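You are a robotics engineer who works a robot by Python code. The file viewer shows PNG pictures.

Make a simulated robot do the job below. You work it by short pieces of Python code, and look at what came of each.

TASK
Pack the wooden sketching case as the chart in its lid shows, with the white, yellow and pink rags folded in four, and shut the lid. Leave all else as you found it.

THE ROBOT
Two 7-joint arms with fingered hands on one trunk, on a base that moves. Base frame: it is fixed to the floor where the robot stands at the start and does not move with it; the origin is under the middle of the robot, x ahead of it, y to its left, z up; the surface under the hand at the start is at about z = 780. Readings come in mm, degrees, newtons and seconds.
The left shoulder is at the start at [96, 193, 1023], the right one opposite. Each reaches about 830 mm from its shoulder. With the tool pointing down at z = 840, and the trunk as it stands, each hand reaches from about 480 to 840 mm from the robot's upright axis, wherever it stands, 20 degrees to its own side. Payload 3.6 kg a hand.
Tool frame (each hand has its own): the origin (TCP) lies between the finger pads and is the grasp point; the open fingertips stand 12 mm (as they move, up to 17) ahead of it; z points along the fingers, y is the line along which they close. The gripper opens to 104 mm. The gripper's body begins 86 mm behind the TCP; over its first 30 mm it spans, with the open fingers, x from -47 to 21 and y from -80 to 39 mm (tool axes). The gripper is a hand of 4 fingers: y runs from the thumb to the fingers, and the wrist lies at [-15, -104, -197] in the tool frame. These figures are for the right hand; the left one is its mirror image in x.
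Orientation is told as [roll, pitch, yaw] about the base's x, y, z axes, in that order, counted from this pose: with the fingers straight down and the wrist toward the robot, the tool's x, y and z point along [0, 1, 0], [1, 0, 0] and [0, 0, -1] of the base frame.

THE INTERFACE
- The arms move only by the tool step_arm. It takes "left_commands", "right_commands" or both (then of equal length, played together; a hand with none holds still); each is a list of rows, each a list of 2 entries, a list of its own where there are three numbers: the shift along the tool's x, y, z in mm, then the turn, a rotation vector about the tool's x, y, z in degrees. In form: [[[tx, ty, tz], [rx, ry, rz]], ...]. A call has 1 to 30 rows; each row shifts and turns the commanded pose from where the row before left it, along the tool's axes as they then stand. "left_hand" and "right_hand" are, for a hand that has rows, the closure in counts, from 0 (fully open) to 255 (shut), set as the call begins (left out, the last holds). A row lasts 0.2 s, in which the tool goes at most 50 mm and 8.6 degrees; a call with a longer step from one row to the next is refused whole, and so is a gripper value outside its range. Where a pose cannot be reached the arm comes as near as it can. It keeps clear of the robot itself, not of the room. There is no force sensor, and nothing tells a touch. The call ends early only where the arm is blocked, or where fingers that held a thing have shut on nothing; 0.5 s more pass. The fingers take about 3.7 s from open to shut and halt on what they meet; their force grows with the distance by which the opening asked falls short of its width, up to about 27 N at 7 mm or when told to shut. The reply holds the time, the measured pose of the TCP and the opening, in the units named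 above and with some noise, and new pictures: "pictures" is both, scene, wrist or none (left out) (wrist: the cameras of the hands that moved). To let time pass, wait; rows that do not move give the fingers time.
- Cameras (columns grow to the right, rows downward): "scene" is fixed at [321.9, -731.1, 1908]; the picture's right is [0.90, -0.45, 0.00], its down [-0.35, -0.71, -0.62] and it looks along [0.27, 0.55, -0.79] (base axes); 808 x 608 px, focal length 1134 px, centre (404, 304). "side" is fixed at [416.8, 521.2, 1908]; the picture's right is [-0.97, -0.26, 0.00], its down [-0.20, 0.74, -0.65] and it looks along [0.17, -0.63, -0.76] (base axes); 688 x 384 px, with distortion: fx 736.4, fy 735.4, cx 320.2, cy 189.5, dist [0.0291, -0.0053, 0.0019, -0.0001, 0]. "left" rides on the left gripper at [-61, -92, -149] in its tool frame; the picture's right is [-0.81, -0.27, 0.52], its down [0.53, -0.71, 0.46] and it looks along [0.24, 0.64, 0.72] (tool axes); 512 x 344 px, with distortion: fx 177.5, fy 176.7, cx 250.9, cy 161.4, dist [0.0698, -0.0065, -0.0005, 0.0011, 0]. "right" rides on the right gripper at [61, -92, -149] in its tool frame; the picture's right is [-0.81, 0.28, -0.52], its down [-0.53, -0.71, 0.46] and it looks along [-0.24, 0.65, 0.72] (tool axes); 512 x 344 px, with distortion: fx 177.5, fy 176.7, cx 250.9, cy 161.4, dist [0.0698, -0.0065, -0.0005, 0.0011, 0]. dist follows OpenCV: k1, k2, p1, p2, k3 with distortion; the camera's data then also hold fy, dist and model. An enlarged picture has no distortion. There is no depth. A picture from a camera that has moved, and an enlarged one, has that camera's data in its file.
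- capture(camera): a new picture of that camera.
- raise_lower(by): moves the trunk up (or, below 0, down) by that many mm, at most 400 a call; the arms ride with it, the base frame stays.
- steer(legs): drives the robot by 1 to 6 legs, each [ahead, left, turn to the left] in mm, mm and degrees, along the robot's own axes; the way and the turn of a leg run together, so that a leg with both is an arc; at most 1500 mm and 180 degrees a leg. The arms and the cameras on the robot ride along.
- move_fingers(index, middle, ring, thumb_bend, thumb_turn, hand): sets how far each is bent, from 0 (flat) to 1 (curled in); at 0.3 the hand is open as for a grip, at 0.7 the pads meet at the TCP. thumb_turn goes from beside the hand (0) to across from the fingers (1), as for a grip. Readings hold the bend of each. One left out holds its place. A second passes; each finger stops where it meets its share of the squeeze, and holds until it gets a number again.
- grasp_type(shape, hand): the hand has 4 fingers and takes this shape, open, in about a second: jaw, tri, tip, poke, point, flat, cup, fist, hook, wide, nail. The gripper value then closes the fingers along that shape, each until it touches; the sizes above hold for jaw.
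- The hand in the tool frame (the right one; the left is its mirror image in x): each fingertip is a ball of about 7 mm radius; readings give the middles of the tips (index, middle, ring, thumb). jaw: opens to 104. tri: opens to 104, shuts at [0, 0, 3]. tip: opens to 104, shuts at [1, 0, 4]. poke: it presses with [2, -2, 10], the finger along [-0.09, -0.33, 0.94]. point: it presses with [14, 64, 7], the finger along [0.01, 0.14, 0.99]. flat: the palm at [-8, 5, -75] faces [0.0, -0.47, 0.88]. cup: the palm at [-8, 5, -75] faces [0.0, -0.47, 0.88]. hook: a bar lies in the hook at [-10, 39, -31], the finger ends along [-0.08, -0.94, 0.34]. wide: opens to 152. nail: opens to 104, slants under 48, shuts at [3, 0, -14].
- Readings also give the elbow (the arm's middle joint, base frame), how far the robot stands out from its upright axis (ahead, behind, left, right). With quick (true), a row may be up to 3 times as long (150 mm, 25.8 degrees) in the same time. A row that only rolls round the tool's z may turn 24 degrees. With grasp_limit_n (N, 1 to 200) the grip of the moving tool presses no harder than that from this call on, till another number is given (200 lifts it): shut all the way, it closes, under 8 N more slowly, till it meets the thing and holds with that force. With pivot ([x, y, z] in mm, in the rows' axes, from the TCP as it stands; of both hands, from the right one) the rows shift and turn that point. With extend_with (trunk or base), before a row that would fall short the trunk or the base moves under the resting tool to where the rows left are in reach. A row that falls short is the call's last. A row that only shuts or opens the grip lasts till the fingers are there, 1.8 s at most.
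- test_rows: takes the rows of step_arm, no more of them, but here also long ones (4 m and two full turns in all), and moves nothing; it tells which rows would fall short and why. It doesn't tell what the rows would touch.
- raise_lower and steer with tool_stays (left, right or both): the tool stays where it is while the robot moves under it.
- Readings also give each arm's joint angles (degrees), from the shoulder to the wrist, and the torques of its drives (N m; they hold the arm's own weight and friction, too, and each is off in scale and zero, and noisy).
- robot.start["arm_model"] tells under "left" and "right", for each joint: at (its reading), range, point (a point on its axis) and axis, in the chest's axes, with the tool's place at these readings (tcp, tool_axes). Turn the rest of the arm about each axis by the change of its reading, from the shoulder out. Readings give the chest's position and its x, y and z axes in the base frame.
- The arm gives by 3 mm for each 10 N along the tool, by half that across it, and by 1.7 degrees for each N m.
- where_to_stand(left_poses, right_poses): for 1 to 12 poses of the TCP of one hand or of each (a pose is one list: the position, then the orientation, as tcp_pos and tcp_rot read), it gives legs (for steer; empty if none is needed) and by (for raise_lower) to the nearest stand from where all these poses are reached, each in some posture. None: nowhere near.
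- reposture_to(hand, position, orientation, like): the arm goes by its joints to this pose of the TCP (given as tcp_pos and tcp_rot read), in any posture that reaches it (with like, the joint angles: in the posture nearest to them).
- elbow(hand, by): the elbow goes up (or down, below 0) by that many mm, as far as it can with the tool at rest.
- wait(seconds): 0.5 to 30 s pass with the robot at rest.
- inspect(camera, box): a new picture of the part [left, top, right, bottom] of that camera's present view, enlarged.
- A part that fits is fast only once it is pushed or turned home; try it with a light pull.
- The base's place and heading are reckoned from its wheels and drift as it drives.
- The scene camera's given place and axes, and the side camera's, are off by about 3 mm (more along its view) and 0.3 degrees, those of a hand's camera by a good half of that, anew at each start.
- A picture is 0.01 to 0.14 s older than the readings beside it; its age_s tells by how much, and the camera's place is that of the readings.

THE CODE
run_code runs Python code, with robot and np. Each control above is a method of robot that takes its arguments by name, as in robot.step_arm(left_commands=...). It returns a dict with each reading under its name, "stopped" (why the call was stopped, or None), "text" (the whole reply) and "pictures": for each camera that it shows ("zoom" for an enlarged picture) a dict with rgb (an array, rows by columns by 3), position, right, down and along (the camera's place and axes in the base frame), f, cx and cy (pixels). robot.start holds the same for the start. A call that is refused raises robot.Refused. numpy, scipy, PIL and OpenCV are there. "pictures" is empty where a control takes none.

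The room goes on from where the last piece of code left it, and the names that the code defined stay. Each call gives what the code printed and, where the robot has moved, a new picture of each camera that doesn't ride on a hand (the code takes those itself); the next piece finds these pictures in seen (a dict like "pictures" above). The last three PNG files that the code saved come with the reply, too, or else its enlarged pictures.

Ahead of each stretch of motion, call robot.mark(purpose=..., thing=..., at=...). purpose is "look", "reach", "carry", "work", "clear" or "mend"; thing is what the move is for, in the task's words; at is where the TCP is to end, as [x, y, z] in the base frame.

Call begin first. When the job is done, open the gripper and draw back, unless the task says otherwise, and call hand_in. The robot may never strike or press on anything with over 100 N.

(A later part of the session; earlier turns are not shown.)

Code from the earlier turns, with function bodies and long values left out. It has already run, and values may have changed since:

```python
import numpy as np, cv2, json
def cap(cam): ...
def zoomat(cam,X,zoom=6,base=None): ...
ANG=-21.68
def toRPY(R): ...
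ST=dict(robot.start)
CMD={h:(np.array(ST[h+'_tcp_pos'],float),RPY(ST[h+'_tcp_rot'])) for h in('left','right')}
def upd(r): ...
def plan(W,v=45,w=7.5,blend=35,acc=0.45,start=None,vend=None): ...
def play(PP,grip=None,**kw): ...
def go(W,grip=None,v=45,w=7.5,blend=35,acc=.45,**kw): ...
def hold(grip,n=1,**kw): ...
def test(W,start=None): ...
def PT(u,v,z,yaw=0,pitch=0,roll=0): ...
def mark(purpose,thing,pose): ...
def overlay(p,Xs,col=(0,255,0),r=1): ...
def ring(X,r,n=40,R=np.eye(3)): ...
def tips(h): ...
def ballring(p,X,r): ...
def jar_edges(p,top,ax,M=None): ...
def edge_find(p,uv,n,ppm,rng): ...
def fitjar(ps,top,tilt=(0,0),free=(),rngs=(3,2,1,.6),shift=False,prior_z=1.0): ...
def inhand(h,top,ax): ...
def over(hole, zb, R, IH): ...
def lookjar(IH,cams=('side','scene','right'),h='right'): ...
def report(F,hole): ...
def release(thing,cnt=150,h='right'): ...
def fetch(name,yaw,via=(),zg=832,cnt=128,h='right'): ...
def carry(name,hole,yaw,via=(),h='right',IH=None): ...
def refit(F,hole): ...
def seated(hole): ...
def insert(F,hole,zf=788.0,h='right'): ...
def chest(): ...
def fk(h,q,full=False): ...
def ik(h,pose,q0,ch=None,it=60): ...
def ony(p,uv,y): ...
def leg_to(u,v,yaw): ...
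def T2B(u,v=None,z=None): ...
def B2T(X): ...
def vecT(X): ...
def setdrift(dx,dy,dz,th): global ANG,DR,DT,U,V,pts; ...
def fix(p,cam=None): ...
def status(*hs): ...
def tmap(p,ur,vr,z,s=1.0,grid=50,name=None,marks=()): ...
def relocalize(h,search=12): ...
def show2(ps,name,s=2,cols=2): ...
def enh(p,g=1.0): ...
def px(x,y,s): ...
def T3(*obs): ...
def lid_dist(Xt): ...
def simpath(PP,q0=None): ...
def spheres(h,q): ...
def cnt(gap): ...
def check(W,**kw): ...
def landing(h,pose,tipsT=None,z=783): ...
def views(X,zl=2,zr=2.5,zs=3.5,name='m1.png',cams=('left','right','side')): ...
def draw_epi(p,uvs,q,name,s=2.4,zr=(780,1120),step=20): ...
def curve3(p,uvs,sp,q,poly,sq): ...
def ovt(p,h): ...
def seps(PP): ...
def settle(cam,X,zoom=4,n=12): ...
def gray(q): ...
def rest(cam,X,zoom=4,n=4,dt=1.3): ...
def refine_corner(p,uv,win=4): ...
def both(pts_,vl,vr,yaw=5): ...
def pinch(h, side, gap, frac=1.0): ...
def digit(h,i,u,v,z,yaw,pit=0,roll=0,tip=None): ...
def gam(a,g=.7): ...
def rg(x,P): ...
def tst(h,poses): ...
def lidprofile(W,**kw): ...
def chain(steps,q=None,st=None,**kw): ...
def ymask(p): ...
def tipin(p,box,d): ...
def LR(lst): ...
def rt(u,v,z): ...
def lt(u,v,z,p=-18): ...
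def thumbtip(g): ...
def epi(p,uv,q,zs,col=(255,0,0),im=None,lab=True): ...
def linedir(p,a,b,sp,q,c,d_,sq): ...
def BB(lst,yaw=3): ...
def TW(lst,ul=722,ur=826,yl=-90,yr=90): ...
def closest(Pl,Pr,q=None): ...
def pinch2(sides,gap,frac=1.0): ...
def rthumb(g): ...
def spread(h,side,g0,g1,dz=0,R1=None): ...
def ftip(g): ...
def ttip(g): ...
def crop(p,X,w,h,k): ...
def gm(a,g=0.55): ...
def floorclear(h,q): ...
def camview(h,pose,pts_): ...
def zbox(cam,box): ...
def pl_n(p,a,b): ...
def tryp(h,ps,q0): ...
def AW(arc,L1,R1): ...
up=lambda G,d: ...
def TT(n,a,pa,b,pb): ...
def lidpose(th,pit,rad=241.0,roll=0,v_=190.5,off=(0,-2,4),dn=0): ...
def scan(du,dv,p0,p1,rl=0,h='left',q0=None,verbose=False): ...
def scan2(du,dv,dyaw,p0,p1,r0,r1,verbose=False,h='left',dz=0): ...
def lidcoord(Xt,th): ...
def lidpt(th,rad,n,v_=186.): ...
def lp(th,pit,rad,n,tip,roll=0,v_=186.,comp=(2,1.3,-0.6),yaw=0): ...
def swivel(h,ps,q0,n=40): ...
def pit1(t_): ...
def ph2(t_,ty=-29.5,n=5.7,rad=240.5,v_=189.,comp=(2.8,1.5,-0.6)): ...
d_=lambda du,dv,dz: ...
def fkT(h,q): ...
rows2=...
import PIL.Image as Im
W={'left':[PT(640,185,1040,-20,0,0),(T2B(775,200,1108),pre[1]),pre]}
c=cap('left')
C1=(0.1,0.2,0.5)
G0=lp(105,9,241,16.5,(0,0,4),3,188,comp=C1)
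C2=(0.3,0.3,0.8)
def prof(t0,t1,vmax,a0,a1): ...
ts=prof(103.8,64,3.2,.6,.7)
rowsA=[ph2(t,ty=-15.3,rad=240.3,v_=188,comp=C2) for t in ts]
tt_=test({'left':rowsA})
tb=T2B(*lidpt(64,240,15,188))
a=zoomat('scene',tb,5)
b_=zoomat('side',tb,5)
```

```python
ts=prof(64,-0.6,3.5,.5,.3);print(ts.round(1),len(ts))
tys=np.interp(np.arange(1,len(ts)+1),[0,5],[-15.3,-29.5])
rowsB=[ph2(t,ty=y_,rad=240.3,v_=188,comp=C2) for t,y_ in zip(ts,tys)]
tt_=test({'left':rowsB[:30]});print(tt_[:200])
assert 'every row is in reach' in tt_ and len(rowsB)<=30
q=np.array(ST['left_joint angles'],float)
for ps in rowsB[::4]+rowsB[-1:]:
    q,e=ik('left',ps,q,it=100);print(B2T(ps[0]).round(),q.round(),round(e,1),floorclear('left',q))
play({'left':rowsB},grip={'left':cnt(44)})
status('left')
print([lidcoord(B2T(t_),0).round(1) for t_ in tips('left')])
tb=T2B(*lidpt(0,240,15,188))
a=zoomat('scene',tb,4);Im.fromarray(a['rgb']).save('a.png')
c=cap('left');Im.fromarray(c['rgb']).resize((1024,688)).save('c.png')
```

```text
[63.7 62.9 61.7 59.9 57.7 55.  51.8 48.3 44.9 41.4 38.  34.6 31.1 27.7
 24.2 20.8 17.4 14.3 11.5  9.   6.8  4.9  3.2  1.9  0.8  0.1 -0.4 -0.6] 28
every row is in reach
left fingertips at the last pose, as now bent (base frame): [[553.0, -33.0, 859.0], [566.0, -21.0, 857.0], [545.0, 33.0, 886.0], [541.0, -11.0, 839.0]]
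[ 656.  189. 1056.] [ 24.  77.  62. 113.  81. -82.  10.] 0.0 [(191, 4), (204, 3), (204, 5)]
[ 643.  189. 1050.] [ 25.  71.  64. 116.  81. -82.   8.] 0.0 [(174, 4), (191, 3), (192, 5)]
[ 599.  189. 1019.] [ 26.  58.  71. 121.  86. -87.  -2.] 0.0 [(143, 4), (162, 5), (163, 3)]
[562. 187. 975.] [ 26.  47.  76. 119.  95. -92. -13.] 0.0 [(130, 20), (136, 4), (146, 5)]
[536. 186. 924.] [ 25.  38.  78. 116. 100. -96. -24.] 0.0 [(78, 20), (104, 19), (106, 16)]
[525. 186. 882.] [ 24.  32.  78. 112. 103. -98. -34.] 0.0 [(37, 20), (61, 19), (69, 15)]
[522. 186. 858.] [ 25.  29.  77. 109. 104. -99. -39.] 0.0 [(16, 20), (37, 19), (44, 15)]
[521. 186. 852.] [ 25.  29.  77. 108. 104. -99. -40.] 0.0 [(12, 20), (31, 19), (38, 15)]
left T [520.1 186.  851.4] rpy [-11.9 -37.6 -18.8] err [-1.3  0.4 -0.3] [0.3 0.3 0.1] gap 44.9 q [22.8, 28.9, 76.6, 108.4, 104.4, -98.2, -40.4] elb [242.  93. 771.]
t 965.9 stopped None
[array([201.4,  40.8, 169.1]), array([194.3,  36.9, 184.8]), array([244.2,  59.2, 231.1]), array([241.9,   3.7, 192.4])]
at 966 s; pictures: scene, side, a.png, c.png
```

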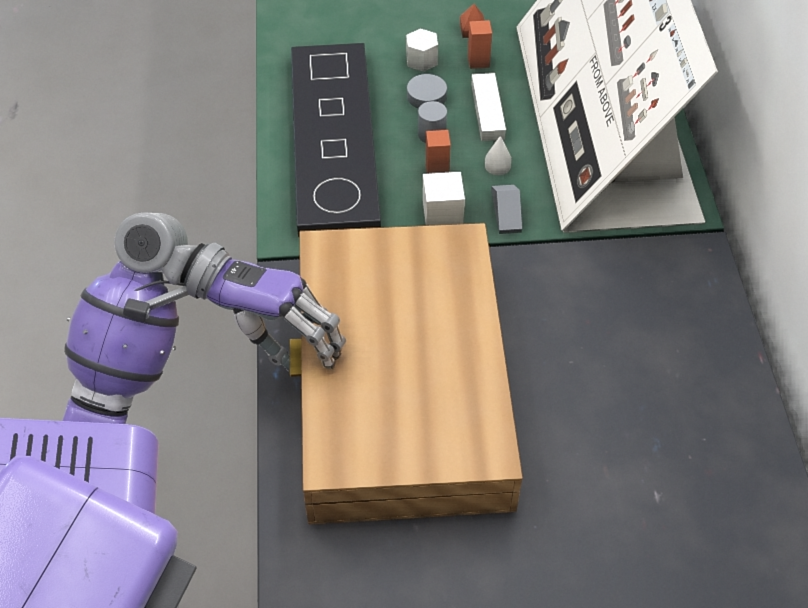

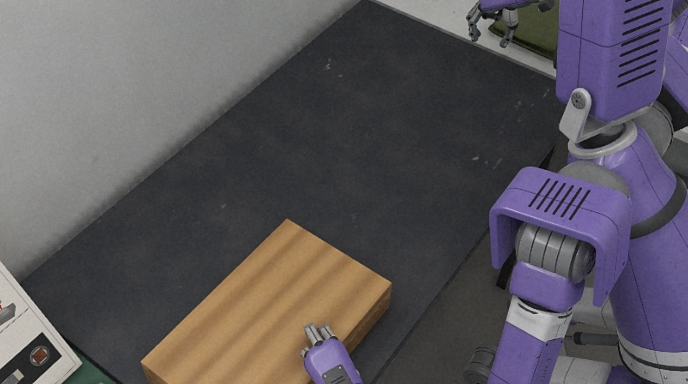

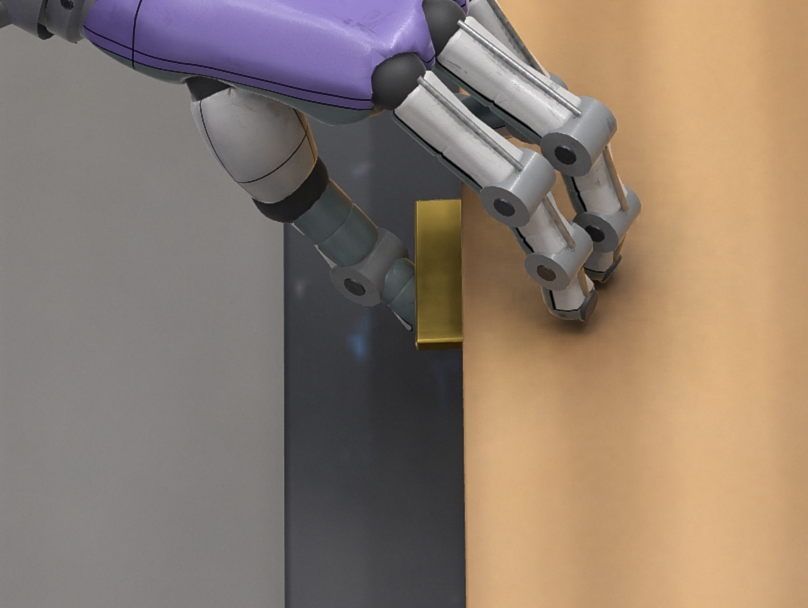

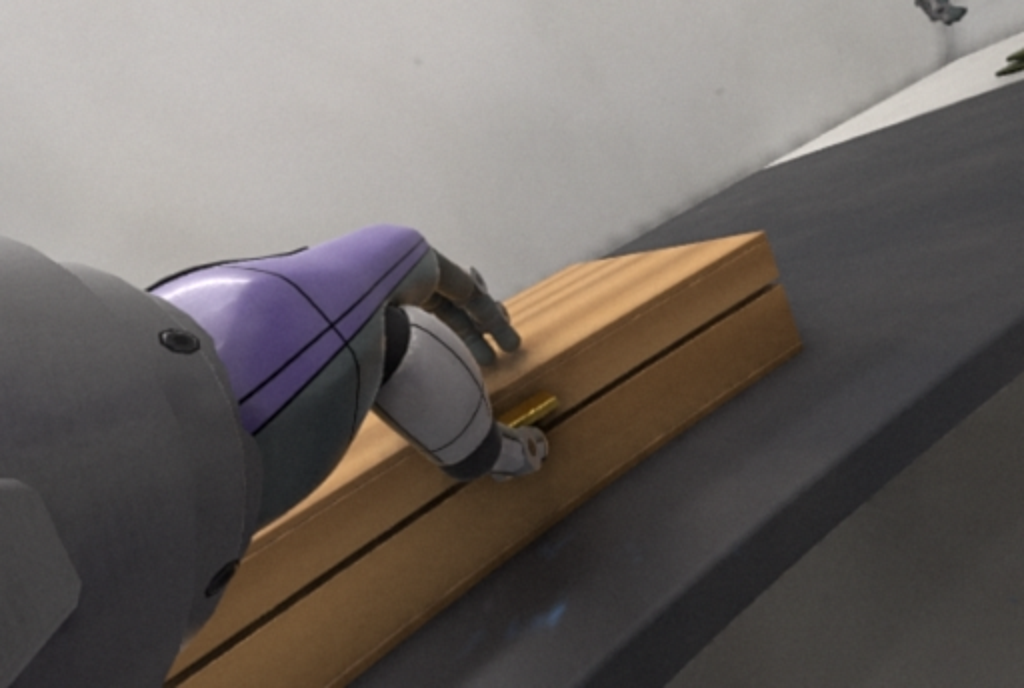

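```python
a=zoomat('left',T2B(505,175,832),5);Im.fromarray(a['rgb']).save('a.png')
b_=zoomat('scene',T2B(560,13,826),6);Im.fromarray(b_['rgb']).save('b.png')
c=zoomat('scene',T2B(690,13,826),6);Im.fromarray(c['rgb']).save('c.png')
```

```text
at 966 s; pictures: a.png, b.png, c.png
```

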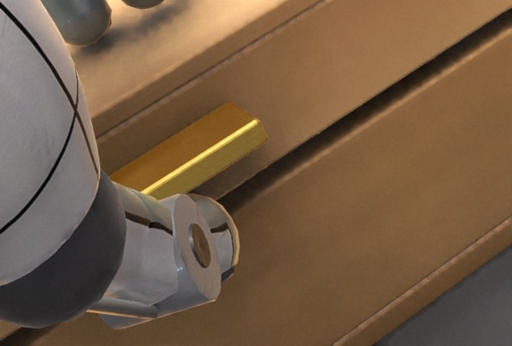

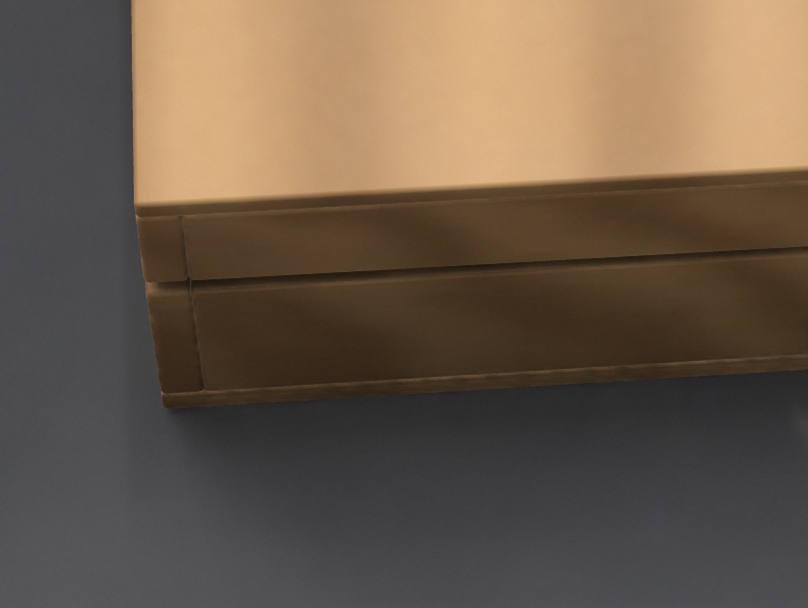

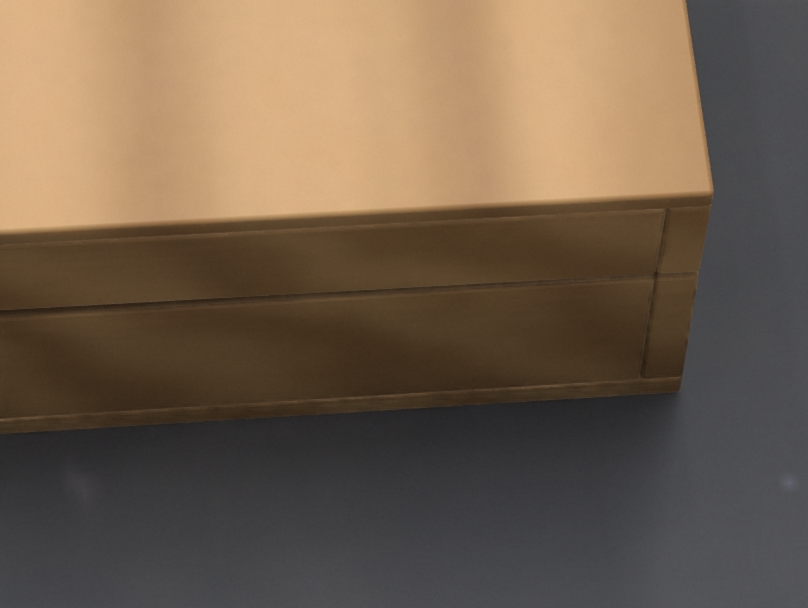

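```python
cur=CMD['left']
W={'left':[(cur[0]+d_(0.5,0,-3.5),cur[1]),(cur[0]+d_(-24,0,-2),cur[1]),(cur[0]+d_(-60,25,95),cur[1])]}
PPx=plan(W,v=[1.5,9,30],blend=[1,8,0],acc=.6)
print([vecT(p_[0]-cur[0]).round(1).tolist() for p_ in PPx['left']])
tt_=test({'left':PPx['left']});print(tt_[:100]);assert 'every row is in reach' in tt_
mark('clear','lid of the sketching case',W['left'][-1])
play(PPx,grip={'left':0})
status()
b_=zoomat('scene',T2B(560,13,826),6);Im.fromarray(b_['rgb']).save('b.png')
c=cap('left');Im.fromarray(c['rgb']).resize((1024,688)).save('c.png')
a=zoomat('left',T2B(510,190,826),3);Im.fromarray(a['rgb']).save('a.png')
```

```text
[[0.1, -0.0, -0.4], [0.2, -0.0, -1.6], [-0.3, -0.0, -3.4], [-8.8, 0.0, -2.9], [-17.5, 0.0, -2.3], [-29.5, 3.8, 12.7], [-39.1, 10.5, 38.7], [-48.8, 17.2, 64.8], [-57.0, 22.9, 87.0], [-60.0, 25.0, 95.0]]
every row is in reach
left fingertips at the last pose, as now bent (base frame): [[515.0, 4.0, 963.
left T [460.7 210.7 947.1] rpy [-11.8 -38.  -18.9] err [-0.7  0.1  0.4] [ 0.1 -0.1  0.1] gap 99.1 q [10.1, 40.6, 91.8, 105.3, 119.3, -98.9, -32.1] elb [200. 142. 830.]
right T [ 664.5 -604.5  909.1] rpy [ 0.1 -0.3 10. ] err [-0.5  0.5 -0.9] [ 0.  -0.3 -0. ] gap 43.7 q [-21.0, 88.8, 75.0, 126.3, 83.3, -70.8, 27.5] elb [ 323. -781. 1030.]
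t 969.2 stopped None
at 969 s; pictures: scene, side, b.png, c.png, a.png
```

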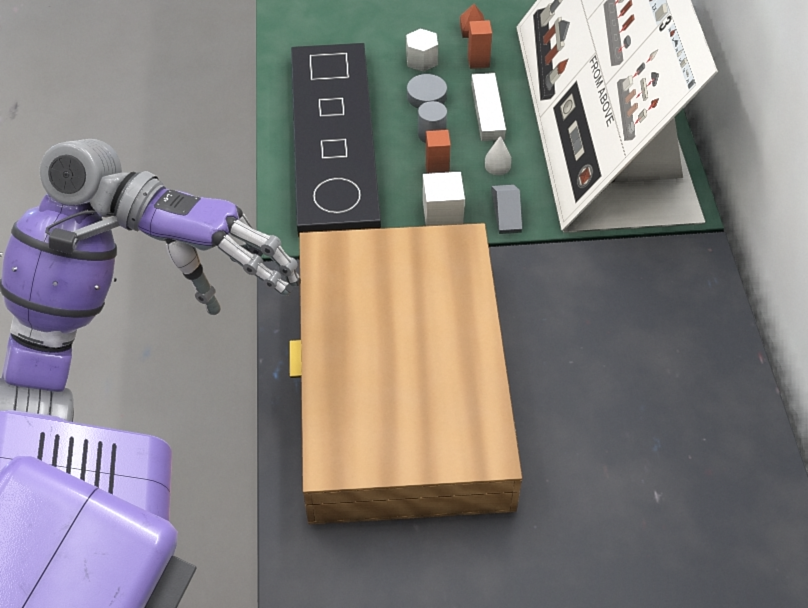

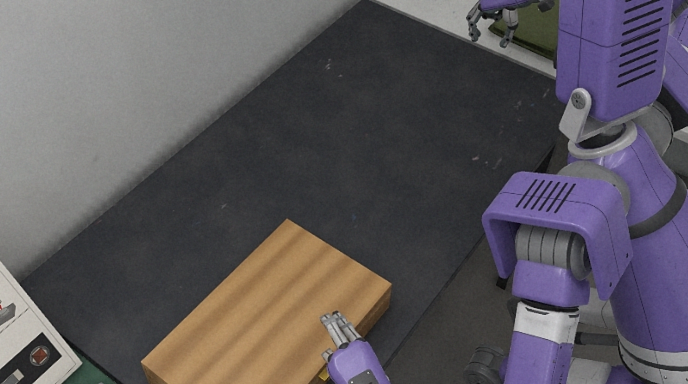

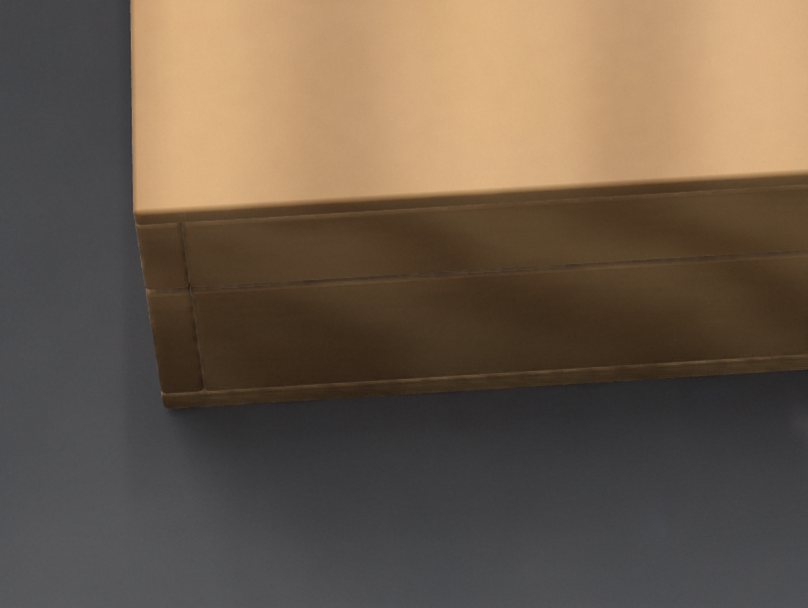

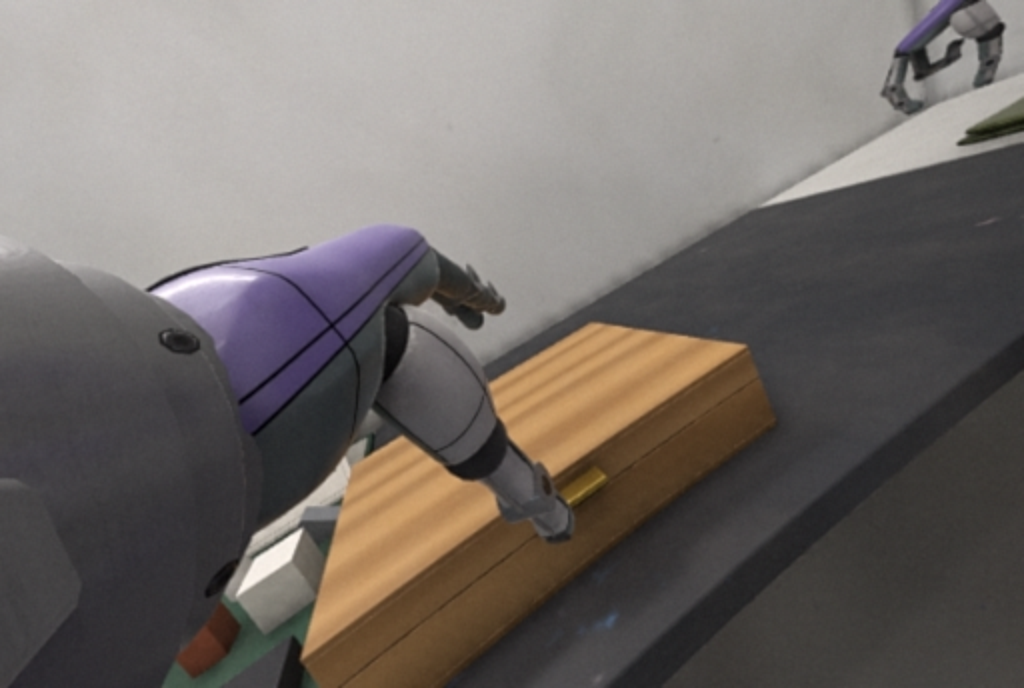

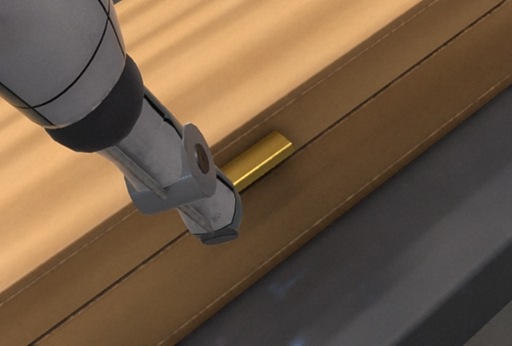

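```python
sp_=robot.start['pictures']
for i_,c_ in enumerate(('scene','side')):
    Im.fromarray(np.hstack([sp_[c_]['rgb'],cap(c_)['rgb']])).save('ab'[i_]+'.png')
Im.fromarray(cap('right')['rgb']).resize((1024,688)).save('c.png')
```

```text
at 969 s; pictures: a.png, b.png, c.png
```

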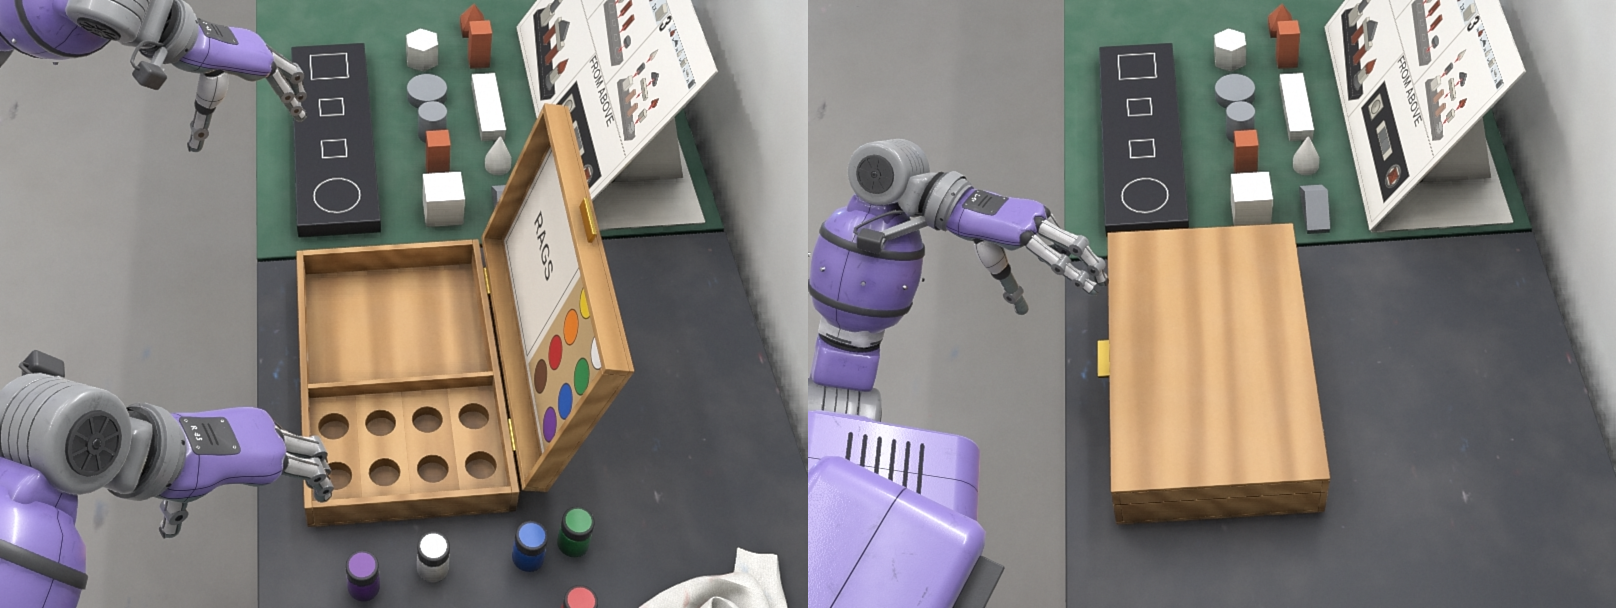

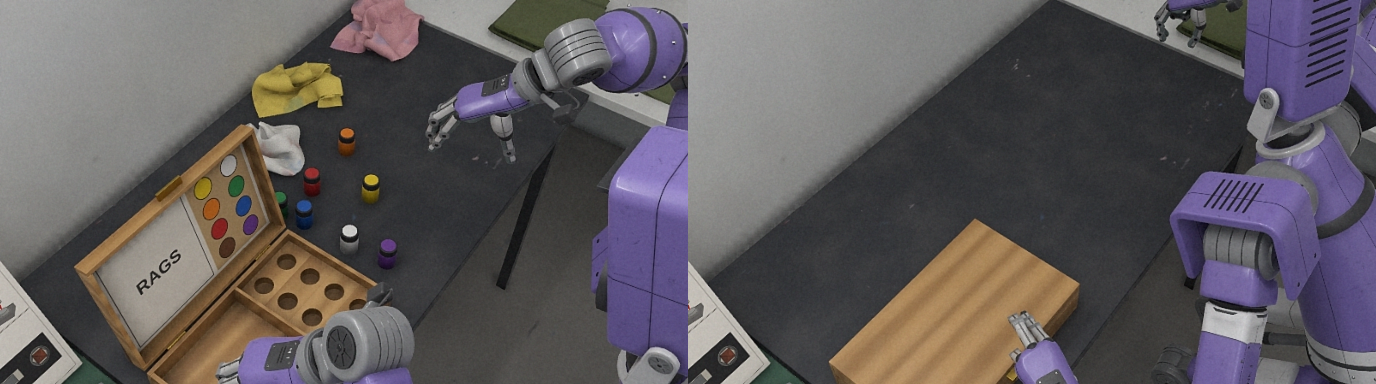

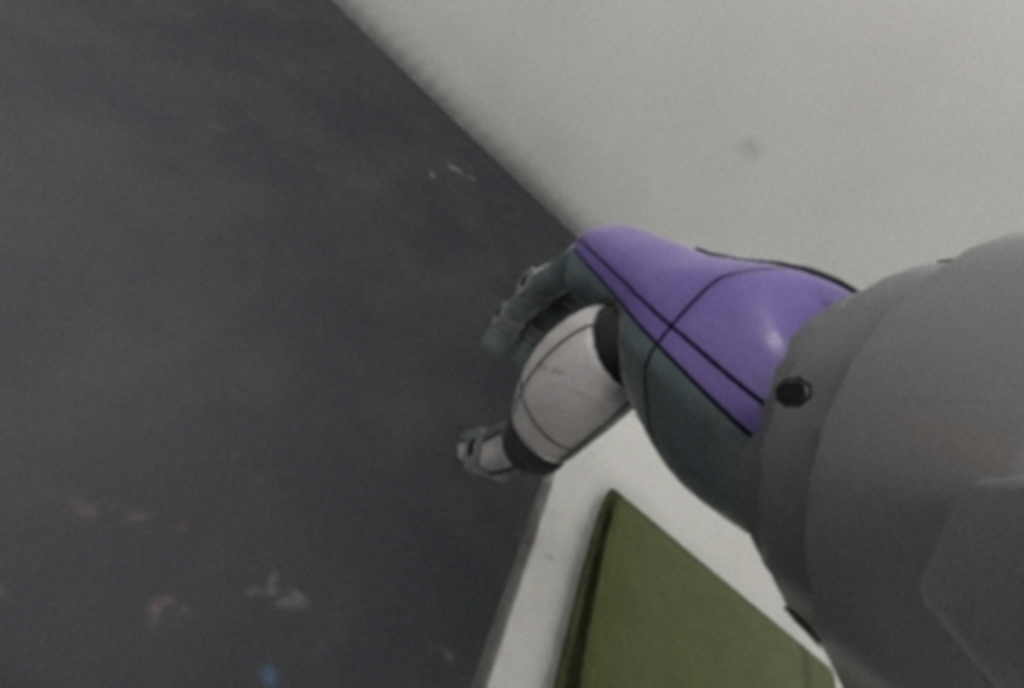

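Request:
hand_in()

```text
Handed in.
```

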